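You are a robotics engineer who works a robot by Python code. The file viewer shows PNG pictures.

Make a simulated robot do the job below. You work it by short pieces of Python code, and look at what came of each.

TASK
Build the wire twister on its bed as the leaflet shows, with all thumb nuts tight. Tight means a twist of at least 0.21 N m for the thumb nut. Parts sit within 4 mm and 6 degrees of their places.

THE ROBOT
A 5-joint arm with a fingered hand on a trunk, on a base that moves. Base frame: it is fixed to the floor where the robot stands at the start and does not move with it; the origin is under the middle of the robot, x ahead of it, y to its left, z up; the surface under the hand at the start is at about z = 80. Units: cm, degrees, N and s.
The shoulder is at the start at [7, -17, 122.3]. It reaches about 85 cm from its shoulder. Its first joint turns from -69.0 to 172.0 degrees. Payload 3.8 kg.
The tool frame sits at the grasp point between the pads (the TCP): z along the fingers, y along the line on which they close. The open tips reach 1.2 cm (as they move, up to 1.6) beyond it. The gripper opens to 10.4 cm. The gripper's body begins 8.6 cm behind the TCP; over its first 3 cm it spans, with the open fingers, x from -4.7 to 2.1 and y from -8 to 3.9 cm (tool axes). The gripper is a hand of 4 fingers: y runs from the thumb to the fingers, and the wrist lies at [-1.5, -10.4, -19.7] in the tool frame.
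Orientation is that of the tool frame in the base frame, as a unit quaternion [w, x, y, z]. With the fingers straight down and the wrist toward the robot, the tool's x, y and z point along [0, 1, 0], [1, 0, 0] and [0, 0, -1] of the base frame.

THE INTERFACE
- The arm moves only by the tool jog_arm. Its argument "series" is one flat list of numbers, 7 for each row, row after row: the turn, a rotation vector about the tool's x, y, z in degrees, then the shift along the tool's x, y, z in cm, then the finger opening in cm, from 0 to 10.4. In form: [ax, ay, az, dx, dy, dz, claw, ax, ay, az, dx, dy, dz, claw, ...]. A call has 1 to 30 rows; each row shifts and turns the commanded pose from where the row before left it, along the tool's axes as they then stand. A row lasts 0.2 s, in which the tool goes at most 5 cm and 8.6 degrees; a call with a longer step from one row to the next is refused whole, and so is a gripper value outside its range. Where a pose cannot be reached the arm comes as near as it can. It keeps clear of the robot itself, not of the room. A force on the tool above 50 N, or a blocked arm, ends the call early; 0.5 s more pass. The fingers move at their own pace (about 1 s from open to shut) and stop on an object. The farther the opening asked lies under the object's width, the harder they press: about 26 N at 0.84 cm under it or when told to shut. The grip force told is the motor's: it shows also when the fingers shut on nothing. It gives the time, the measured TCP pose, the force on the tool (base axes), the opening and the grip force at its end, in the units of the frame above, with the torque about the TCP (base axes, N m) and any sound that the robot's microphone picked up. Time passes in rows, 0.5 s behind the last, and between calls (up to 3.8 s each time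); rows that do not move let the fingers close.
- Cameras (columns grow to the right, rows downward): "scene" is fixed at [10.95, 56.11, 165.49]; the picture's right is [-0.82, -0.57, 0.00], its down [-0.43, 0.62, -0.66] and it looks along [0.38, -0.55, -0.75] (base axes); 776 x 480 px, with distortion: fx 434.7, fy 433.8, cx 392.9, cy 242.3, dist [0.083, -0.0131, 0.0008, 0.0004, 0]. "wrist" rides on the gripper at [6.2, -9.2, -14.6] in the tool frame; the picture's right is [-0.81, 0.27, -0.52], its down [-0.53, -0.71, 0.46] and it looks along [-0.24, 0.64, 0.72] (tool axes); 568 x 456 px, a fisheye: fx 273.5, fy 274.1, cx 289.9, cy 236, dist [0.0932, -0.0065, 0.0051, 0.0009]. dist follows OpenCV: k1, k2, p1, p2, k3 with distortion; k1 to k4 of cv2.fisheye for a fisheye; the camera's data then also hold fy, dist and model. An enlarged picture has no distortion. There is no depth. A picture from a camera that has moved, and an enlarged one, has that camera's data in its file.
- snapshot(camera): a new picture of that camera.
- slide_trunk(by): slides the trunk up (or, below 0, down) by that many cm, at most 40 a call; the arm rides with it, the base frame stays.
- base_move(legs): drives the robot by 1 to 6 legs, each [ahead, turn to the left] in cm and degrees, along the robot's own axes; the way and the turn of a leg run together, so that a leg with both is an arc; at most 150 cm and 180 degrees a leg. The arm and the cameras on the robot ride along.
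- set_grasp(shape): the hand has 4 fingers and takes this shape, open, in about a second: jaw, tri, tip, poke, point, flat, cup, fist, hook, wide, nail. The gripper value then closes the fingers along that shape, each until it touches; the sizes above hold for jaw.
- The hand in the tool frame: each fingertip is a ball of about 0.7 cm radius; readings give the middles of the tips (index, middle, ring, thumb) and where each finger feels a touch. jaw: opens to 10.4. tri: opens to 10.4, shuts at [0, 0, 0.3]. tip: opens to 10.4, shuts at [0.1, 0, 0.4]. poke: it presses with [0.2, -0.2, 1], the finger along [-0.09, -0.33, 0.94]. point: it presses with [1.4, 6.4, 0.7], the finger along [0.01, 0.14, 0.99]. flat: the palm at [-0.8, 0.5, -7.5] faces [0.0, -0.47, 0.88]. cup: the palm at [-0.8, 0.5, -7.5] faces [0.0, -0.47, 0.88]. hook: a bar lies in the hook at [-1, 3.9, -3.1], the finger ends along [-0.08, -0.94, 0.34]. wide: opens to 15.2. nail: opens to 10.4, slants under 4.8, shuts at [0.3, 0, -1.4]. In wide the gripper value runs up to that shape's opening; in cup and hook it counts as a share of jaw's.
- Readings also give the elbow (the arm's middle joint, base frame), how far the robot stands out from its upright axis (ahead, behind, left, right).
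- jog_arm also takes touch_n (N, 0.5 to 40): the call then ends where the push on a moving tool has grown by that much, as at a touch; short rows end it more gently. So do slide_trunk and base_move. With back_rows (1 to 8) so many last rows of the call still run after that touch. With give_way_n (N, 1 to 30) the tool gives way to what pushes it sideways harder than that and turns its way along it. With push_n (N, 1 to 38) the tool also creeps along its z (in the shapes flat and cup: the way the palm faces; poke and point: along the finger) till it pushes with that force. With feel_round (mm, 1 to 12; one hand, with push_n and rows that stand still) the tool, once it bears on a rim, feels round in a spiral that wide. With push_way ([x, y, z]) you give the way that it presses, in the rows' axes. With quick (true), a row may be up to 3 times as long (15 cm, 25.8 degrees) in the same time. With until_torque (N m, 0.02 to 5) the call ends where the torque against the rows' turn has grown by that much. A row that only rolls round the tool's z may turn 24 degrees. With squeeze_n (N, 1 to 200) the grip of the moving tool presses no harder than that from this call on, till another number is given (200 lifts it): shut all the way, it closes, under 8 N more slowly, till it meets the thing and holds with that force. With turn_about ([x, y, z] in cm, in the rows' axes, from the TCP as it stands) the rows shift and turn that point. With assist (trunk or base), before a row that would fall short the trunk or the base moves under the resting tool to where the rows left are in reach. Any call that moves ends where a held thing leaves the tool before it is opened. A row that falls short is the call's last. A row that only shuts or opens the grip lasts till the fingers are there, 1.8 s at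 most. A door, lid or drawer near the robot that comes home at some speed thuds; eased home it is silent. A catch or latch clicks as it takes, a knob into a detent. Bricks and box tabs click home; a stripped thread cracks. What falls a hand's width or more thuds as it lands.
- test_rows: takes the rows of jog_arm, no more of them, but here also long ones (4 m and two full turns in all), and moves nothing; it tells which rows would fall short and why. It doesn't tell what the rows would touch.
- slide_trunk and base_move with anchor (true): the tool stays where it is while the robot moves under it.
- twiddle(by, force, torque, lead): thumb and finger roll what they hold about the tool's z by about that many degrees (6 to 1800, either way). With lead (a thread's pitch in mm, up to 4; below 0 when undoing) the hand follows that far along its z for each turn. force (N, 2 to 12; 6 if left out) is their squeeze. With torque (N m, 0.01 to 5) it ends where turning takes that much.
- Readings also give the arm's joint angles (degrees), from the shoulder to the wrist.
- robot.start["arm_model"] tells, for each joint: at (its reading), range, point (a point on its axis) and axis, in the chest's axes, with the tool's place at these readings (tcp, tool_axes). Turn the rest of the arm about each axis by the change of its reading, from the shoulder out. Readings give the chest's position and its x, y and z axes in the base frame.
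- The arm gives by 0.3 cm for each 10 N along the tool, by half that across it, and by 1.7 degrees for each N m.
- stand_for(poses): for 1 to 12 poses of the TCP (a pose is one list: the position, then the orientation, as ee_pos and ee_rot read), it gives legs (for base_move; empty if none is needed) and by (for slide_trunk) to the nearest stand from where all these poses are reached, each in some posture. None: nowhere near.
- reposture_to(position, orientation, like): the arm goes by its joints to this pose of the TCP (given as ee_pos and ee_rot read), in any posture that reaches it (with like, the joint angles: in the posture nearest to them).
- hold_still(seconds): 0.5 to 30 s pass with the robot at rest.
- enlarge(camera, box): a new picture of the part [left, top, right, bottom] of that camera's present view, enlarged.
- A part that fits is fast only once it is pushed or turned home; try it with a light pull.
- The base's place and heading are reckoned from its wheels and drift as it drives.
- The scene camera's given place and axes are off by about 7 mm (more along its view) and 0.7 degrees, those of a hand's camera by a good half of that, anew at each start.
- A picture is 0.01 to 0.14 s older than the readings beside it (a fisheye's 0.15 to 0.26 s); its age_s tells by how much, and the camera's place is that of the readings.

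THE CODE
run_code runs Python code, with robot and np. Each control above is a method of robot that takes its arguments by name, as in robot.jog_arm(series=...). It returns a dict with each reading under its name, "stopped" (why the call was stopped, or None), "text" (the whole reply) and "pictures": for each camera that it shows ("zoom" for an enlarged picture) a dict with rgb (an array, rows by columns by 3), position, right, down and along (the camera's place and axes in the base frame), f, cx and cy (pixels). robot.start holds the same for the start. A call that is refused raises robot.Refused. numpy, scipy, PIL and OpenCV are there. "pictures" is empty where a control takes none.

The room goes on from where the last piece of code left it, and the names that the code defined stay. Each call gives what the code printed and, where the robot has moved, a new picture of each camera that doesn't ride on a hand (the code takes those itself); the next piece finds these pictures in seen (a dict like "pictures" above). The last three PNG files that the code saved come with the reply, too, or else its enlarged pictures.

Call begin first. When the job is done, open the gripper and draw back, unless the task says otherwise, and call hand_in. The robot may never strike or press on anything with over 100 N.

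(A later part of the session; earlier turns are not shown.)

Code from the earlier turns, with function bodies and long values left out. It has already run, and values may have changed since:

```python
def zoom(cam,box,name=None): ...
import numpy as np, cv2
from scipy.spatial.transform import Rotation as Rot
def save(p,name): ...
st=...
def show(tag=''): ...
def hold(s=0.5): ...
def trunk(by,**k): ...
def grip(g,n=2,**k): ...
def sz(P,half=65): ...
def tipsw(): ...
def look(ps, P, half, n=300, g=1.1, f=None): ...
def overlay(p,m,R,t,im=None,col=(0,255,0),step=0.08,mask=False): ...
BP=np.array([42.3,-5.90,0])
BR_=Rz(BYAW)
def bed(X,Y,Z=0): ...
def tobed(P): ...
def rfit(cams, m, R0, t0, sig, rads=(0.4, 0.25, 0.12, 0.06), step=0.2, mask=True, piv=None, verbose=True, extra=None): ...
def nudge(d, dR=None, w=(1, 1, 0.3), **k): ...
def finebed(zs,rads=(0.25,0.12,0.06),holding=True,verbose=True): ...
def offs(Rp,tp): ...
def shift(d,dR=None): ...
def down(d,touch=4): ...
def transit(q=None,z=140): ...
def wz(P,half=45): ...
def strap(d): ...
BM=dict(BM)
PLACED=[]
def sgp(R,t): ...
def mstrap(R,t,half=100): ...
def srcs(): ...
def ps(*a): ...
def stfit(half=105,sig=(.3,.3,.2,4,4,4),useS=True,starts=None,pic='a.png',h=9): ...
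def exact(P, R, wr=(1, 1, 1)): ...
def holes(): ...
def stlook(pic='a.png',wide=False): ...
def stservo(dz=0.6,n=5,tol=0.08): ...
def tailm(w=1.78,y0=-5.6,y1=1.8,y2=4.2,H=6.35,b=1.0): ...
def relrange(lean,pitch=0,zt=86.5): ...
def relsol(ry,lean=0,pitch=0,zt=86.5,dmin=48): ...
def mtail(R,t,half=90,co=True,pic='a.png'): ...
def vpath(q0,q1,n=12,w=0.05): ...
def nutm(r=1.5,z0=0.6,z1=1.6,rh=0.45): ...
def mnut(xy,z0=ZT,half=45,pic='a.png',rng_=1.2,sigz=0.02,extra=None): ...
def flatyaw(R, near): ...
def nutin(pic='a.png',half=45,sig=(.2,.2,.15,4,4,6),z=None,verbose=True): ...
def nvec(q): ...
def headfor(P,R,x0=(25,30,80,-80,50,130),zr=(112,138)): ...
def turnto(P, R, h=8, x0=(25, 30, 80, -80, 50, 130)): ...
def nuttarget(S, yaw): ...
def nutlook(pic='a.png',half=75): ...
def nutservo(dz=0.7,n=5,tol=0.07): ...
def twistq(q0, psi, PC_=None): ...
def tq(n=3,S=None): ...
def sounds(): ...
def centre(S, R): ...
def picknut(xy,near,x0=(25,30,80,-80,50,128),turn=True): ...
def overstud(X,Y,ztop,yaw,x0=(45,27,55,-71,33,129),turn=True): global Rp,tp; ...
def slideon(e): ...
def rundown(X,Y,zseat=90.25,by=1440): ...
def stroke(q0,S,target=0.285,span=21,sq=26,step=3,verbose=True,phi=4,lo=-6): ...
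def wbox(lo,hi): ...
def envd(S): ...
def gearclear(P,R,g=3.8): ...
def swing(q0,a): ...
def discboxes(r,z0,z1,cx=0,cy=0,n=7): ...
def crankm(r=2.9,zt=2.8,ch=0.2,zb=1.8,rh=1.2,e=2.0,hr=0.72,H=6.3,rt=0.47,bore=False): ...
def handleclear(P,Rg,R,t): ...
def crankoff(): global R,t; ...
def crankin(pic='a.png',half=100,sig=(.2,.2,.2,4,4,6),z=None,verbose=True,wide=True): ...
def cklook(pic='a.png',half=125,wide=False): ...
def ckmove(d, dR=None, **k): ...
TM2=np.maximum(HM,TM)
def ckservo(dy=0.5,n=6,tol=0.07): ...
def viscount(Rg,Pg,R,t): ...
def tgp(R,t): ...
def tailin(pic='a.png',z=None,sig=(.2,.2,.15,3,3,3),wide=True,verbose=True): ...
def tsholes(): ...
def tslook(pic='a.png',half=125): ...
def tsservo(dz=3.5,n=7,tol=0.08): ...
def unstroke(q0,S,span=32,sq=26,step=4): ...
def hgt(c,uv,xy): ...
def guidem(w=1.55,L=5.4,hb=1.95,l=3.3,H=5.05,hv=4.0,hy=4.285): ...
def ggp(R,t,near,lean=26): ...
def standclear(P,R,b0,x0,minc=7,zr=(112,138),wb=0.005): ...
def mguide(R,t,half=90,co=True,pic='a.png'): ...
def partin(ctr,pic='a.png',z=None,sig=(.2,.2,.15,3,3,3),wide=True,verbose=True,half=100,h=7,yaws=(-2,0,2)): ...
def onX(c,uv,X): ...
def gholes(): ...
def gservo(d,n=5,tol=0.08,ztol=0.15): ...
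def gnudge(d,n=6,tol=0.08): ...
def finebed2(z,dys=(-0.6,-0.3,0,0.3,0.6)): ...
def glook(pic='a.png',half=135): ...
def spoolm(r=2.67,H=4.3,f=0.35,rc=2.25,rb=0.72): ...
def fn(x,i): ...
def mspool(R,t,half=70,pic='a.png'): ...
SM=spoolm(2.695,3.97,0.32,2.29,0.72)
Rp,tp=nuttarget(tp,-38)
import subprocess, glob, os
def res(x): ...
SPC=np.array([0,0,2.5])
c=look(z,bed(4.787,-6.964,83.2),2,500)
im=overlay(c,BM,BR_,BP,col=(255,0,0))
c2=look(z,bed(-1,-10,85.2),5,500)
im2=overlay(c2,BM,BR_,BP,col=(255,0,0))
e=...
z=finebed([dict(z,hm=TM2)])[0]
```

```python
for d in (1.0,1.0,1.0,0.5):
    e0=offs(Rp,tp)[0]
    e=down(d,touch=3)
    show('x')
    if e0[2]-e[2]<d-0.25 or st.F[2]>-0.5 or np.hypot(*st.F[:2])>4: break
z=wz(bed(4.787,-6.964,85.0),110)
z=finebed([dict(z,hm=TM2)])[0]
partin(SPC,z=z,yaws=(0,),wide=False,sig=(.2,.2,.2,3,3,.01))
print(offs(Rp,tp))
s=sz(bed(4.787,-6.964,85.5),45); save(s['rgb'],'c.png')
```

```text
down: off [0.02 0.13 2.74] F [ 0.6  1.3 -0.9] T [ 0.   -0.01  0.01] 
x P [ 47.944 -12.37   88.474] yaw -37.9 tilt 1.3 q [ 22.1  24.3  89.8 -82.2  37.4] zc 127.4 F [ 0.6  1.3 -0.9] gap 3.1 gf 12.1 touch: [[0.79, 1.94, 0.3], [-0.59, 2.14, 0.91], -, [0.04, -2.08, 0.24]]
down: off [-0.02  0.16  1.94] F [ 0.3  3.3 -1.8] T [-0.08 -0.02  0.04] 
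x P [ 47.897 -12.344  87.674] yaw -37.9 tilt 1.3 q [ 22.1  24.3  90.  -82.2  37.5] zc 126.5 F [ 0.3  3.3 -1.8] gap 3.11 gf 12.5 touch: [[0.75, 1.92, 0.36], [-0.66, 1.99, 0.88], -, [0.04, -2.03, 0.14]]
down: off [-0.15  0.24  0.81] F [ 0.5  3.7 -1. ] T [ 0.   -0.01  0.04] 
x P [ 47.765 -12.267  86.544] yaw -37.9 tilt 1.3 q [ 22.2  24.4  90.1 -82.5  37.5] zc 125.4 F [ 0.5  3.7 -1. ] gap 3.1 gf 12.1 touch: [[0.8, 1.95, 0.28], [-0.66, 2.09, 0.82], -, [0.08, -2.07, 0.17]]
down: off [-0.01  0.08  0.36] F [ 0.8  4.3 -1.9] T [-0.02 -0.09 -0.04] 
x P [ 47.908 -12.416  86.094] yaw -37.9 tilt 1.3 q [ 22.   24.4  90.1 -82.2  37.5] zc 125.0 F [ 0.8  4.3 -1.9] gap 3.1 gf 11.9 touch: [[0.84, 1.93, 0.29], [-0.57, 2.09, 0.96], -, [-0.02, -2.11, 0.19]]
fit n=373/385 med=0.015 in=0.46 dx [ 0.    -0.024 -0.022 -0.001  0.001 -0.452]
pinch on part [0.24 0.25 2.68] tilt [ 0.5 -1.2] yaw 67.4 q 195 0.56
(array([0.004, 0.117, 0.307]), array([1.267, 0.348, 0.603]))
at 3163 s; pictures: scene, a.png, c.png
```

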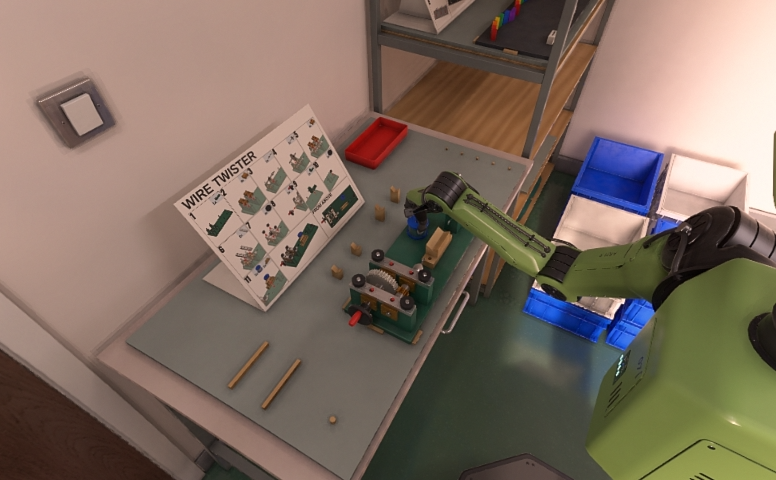

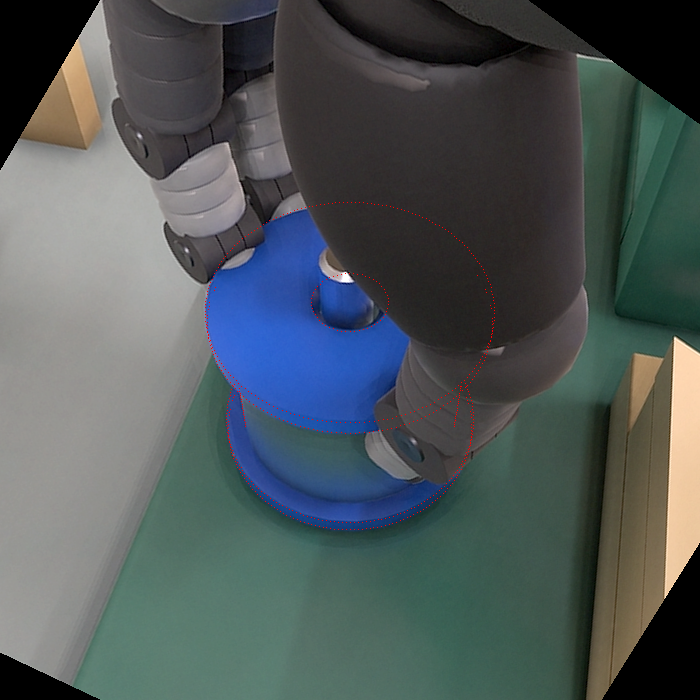

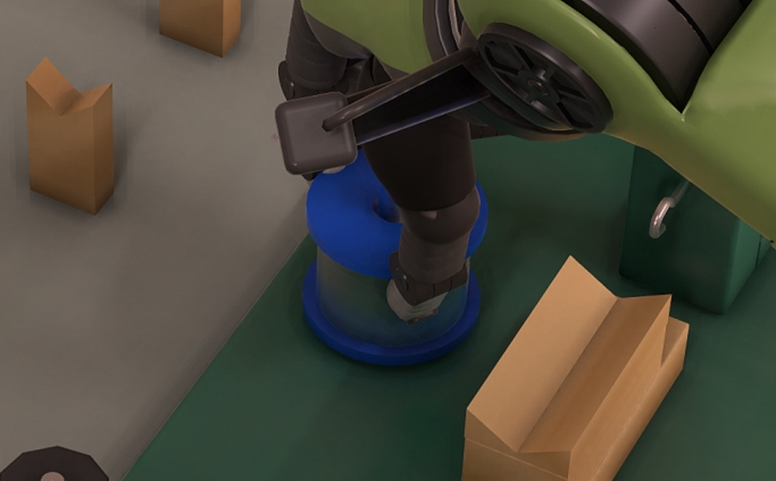

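```python
nudge([0,0.1,0]); hold(); show('eased')
e=down(0.45,touch=4); hold(); show('seat')
print(tobed(tipsw()).round(2))
```

```text
eased P [ 47.838 -12.303  86.026] yaw -37.4 tilt 1.3 q [ 22.   24.3  90.1 -82.1  37.5] zc 125.0 F [ 2.   2.4 -0.8] gap 3.11 gf 11.5 touch: [[0.87, 1.93, 0.3], [-0.58, 2.15, 0.84], -, [-0.05, -2.11, 0.27]]
down: off [-0.1   0.21  0.19] F [ 2.   2.9 -2.1] T [-0.02 -0.06 -0.03] stop
seat P [ 47.873 -12.257  85.996] yaw -37.4 tilt 1.6 q [ 22.1  24.5  90.9 -82.9  37.5] zc 124.3 F [ 0.9  2.8 -1.4] gap 2.99 gf 12.1 touch: [[0.79, 1.9, 0.35], [-0.56, 2.1, 0.9], -, [-0.12, -2.1, 0.1]]
[[ 7.26 -7.36 85.63]
 [ 6.13 -9.   85.65]
 [ 3.   -8.25 92.59]
 [ 3.27 -5.34 85.64]]
at 3166 s; pictures: scene
```

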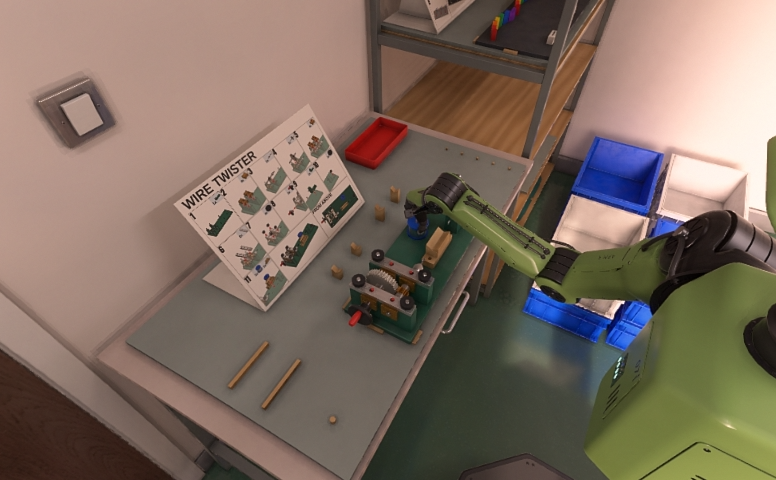

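```python
grip(4.5,3); show('open1'); print(sounds())
grip(6.2,3); st.m=None; show('open2')
T=tobed(tipsw()); print(T.round(2), np.hypot(T[:,0]-4.787,T[:,1]+6.964).round(2))
z=wz(bed(4.787,-6.964,85.0),110)
c=look(z,bed(4.787,-6.964,85.0),7,700)
save(overlay(c,SM,Rp,tp,col=(255,0,0)),'a.png')
s=sz(bed(4.787,-6.964,85.5),45); save(s['rgb'],'c.png')
```

```text
open1 P [ 47.888 -12.299  85.956] yaw -37.4 tilt 1.6 q [ 22.2  24.5  90.7 -82.8  37.5] zc 124.3 F [ 0.1  0.6 -0.5] gap 4.49 gf 0.0 
[]
open2 P [ 47.888 -12.299  85.956] yaw -37.4 tilt 1.6 q [ 22.2  24.5  90.7 -82.8  37.5] zc 124.3 F [ 0.  -0.   0.1] gap 6.02 gf 0.0 
[[ 8.56 -8.61 85.69]
 [ 7.32 -9.97 85.56]
 [ 2.83 -8.09 91.47]
 [ 2.26 -4.25 85.5 ]] [4.11 3.93 2.26 3.71]
at 3169 s; pictures: scene, a.png, c.png
```

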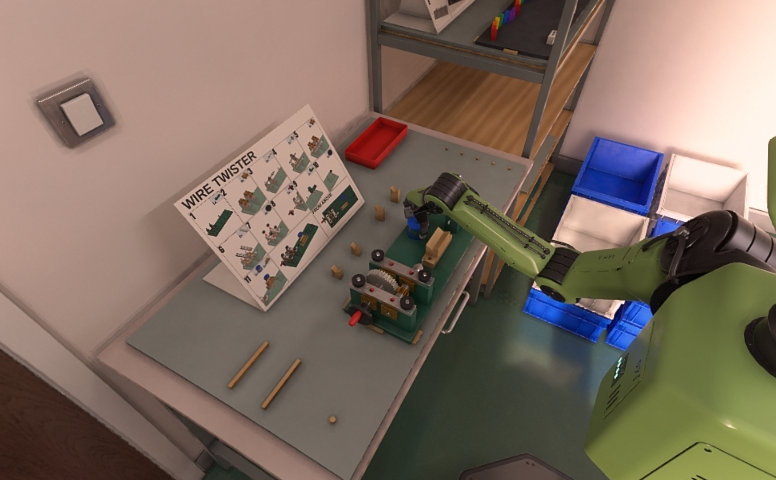

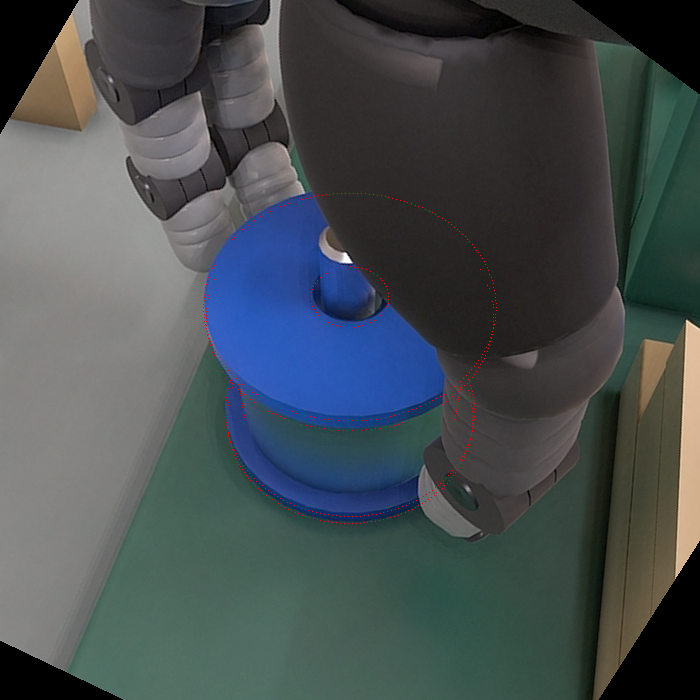

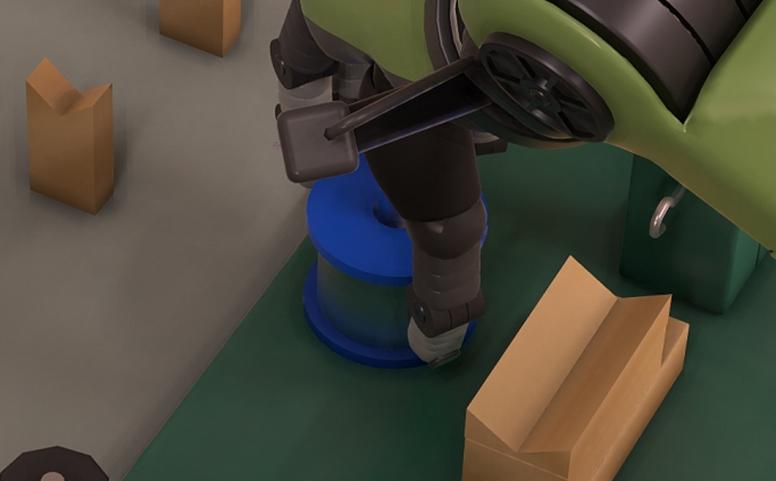

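```python
r=trunk(3,touch_n=2.5); show('up'); print(r['stopped'])
if not r['stopped']:
    r=trunk(9,touch_n=4); show('up2'); print(r['stopped'])
print(sounds())
z=wz(bed(3,-6.964,85.0),110)
PLACED.append((SM,Rp,tp)); z=finebed([dict(z,hm=TM2)],holding=False)[0]; PLACED.pop()
R,t=rfit([z],SM,Rp,tp,(.08,.08,.3,2,2,.01),rads=(0.25,0.12,0.06),step=0.1,extra=[(BM['boxes'],BR_,BP)],verbose=True)
print('seat off',((t-tp)@BR_).round(2),np.degrees(Rot.from_matrix(R@Rp.T).as_rotvec()).round(1))
c=look(z,bed(3,-6.964,85.0),9,700)
save(overlay(c,SM,Rp,tp,col=(255,0,0)),'a.png')
s=sz(bed(2,-6.964,85.5),50); save(s['rgb'],'c.png')
```

```text
up P [ 47.846 -12.405  88.856] yaw -37.4 tilt 1.3 q [ 22.1  24.4  90.5 -82.5  37.5] zc 127.4 F [ 0.9  0.1 -0.5] gap 6.02 gf 0.1 
None
up2 P [ 47.819 -12.291  97.916] yaw -37.4 tilt 1.3 q [ 22.1  24.4  90.5 -82.5  37.5] zc 136.6 F [ 0.9 -0.4  0. ] gap 6.02 gf 0.2 
None
[]
fit n=900/936 med=0.021 in=0.28 dx [-0.133  0.101  0.02   0.002 -0.     0.459]
fit n=440/452 med=0.008 in=0.61 dx [ 0.011 -0.106  0.14  -0.114  0.066  0.   ]
seat off [ 0.   -0.11  0.14] [-0.1  0.1  0. ]
at 3177 s; pictures: scene, a.png, c.png
```

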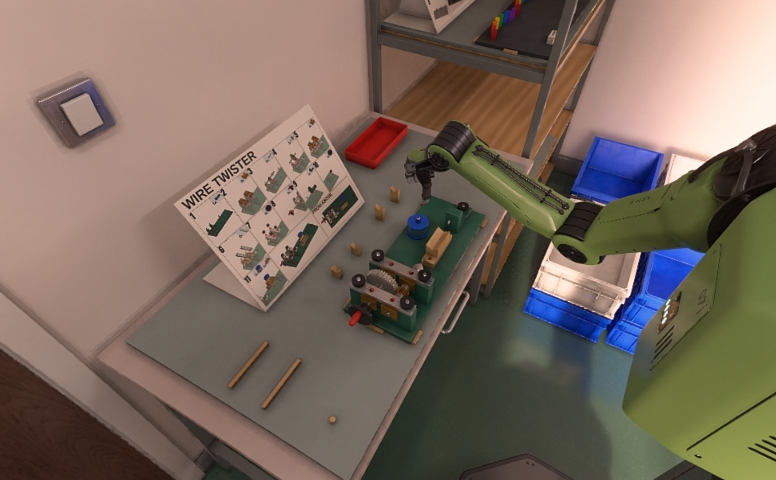

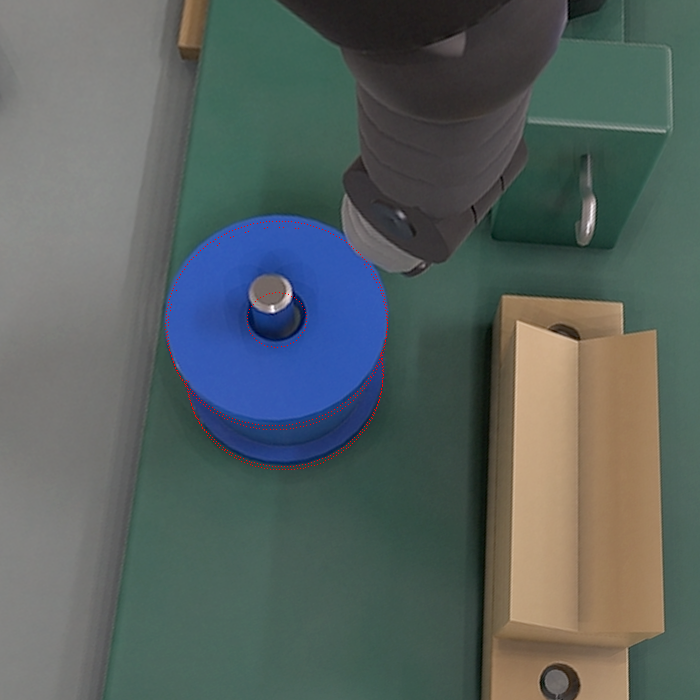

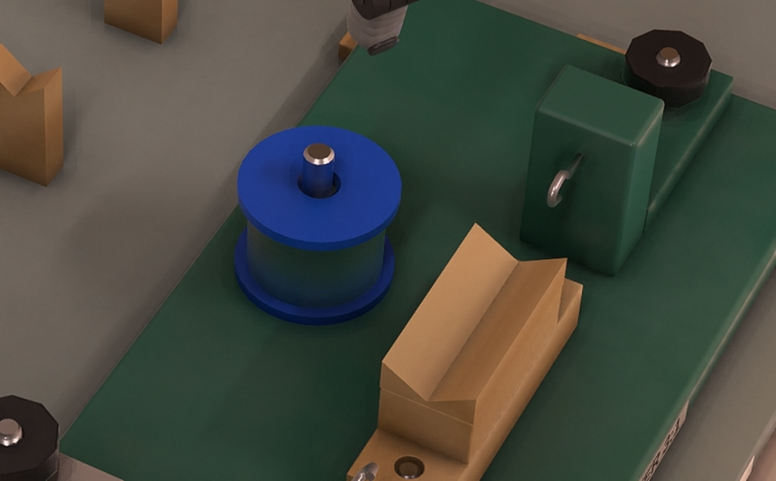

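```python
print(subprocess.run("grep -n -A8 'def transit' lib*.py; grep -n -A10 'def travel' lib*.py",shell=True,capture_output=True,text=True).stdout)
r=trunk(10,touch_n=5); show('up3')
a=zoom('scene',[335,185,495,350]); save(a['rgb'],'a.png')
b=zoom('scene',[255,165,375,305]); save(b['rgb'],'b.png')
c=zoom('scene',[170,100,370,310]); save(c['rgb'],'c.png')
print(sorted(glob.glob('*.png'))[-30:])
```

```text
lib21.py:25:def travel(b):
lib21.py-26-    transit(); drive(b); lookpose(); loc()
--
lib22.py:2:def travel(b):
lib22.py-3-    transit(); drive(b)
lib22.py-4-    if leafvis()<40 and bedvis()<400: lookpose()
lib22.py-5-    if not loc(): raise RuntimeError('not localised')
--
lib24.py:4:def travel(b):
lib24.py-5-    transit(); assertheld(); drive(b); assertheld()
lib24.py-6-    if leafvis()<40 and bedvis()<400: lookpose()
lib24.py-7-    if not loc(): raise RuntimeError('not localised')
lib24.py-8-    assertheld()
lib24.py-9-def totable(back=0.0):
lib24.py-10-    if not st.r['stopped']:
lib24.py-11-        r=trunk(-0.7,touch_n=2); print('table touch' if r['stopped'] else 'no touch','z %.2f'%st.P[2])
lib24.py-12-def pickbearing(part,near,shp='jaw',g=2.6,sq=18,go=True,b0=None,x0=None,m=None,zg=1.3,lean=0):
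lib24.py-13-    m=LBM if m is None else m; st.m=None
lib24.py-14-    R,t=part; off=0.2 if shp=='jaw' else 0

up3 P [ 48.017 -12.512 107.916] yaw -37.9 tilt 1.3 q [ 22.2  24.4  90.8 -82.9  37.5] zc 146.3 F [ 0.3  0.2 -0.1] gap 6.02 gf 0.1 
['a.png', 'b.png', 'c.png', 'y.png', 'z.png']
at 3184 s; pictures: scene, a.png, b.png, c.png
```

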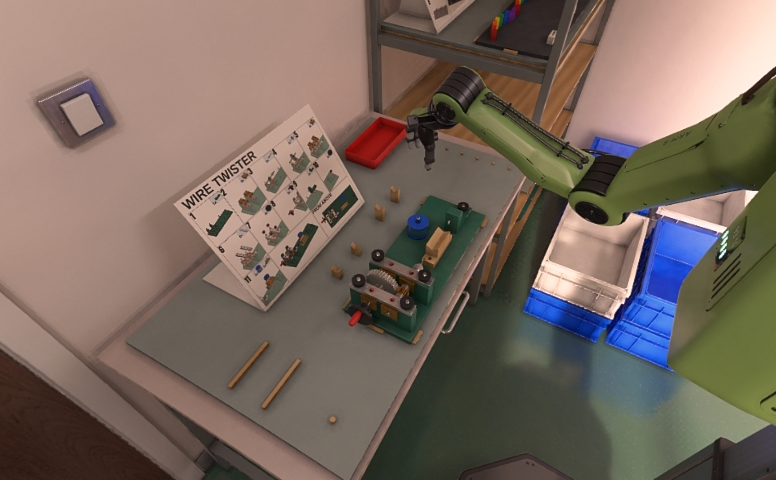

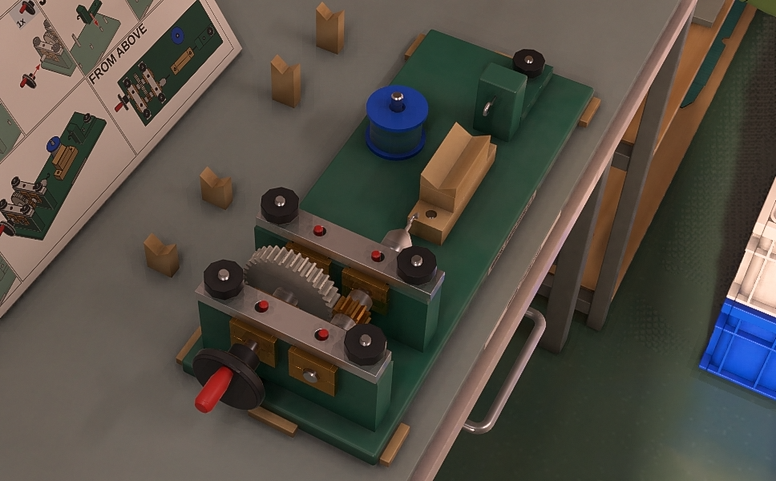

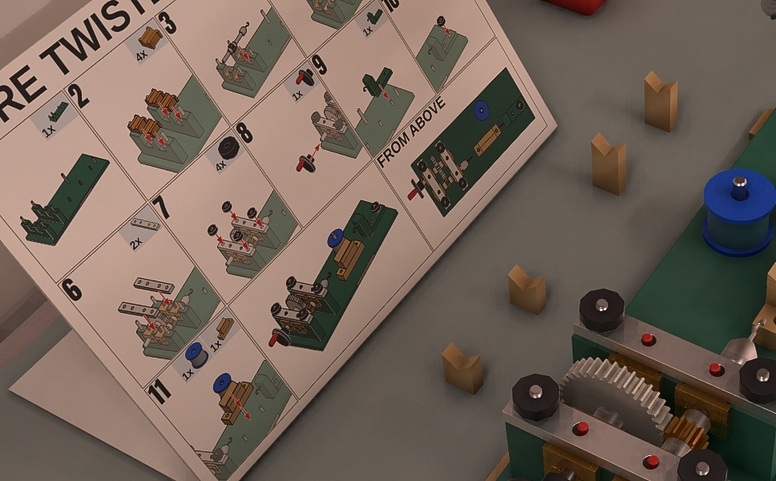

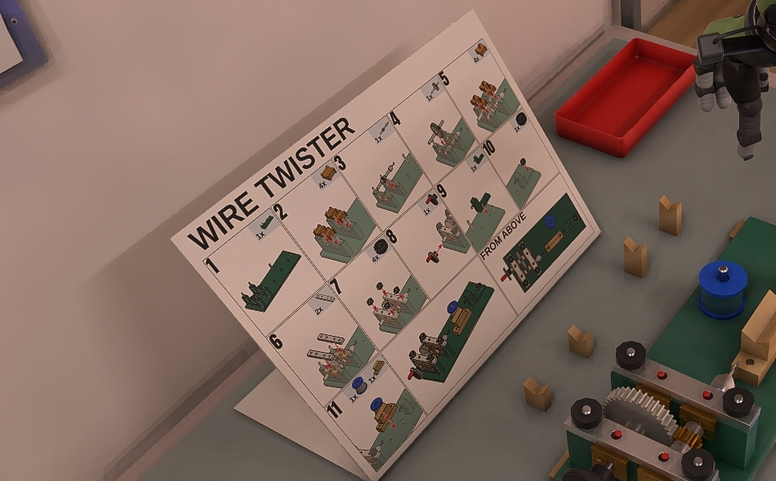

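```python
now=robot.snapshot(camera='scene')['pictures']['scene']['rgb']
s0=robot.start['pictures']['scene']['rgb']
save(np.vstack([s0,now]),'a.png')
b=zoom('scene',[340,245,440,345]); 
c=zoom('scene',[312,180,368,236]); d=zoom('scene',[272,217,328,273])
save(b['rgb'],'b.png'); save(np.hstack([c['rgb'],d['rgb']]),'c.png')
```

```text
at 3184 s; pictures: a.png, b.png, c.png
```

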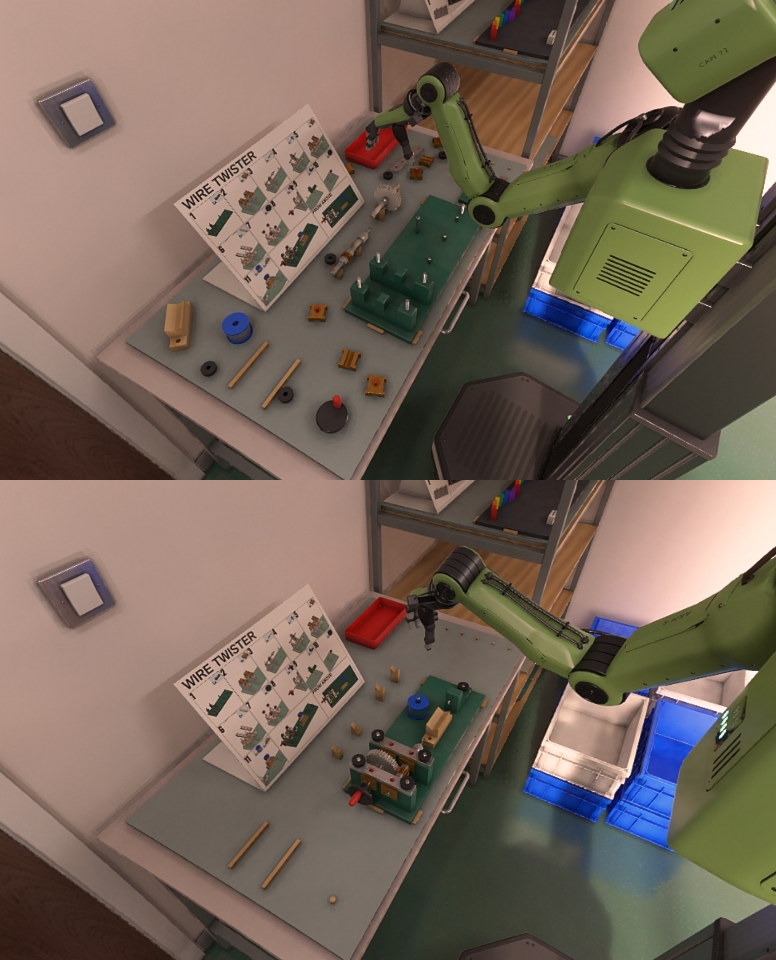

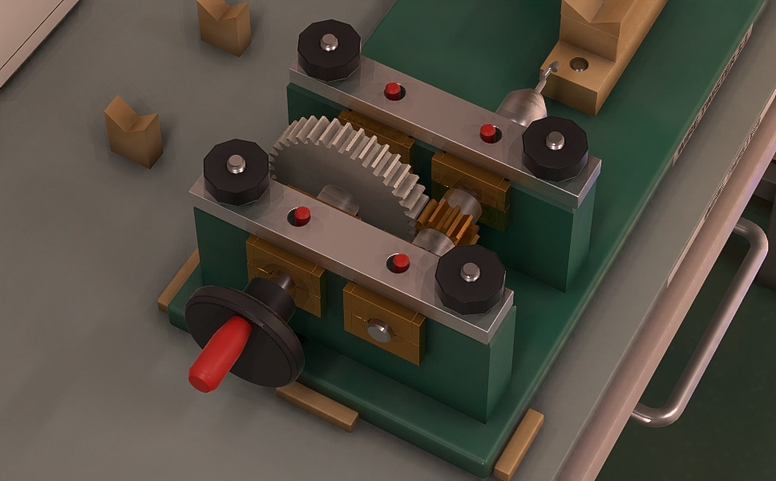

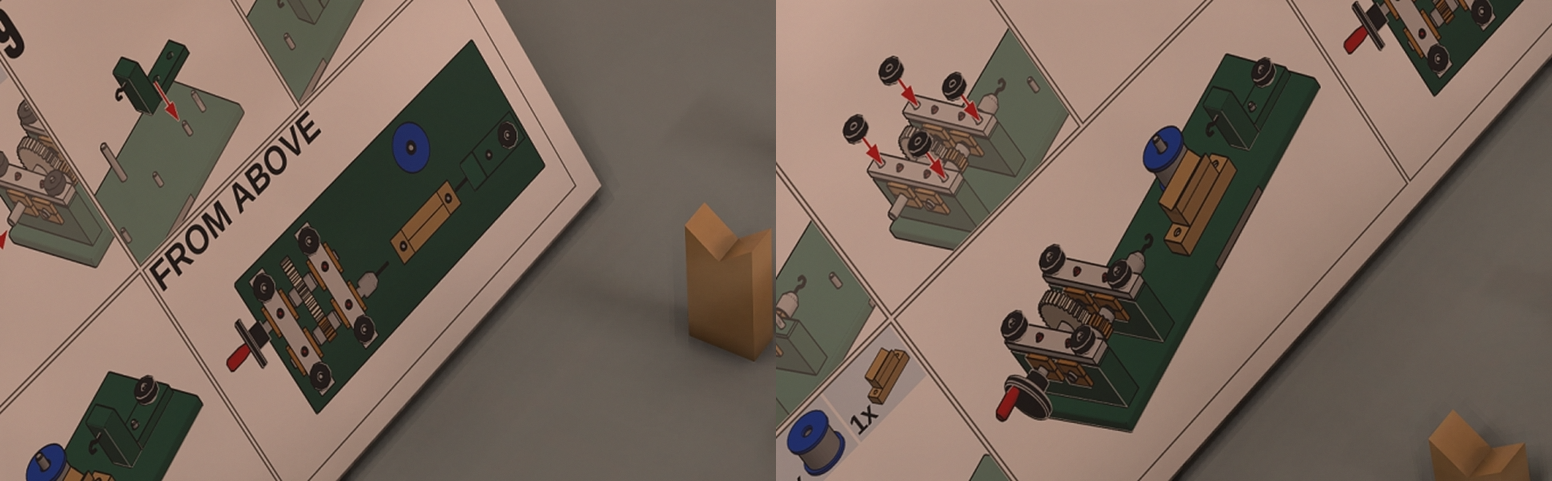

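```python
grip(10.4,4); transit(); hold(); show('back'); print(sounds())
a=zoom('scene',[335,185,495,350]); save(a['rgb'],'a.png')
```

```text
back P [ 42.637   6.539 112.726] yaw -2.4 tilt 8.1 q [ 19.9   5.2 124.4 -99.7   5.1] zc 140.3 F [-0.2 -0.5  0.1] gap 9.91 gf 0.1 
[]
at 3194 s; pictures: scene, a.png
```

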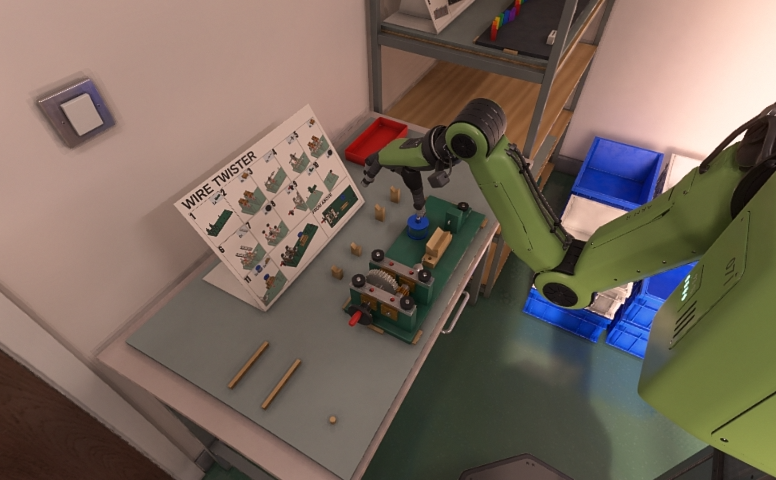

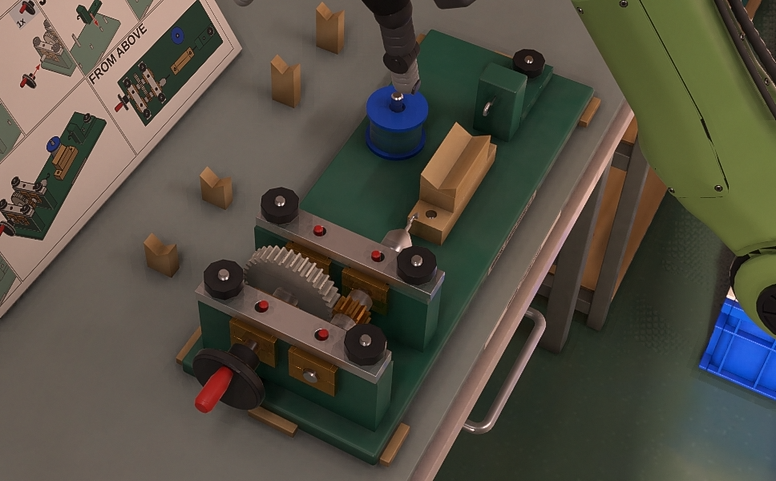

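Request:
hand_in()

```text
Handed in.
```

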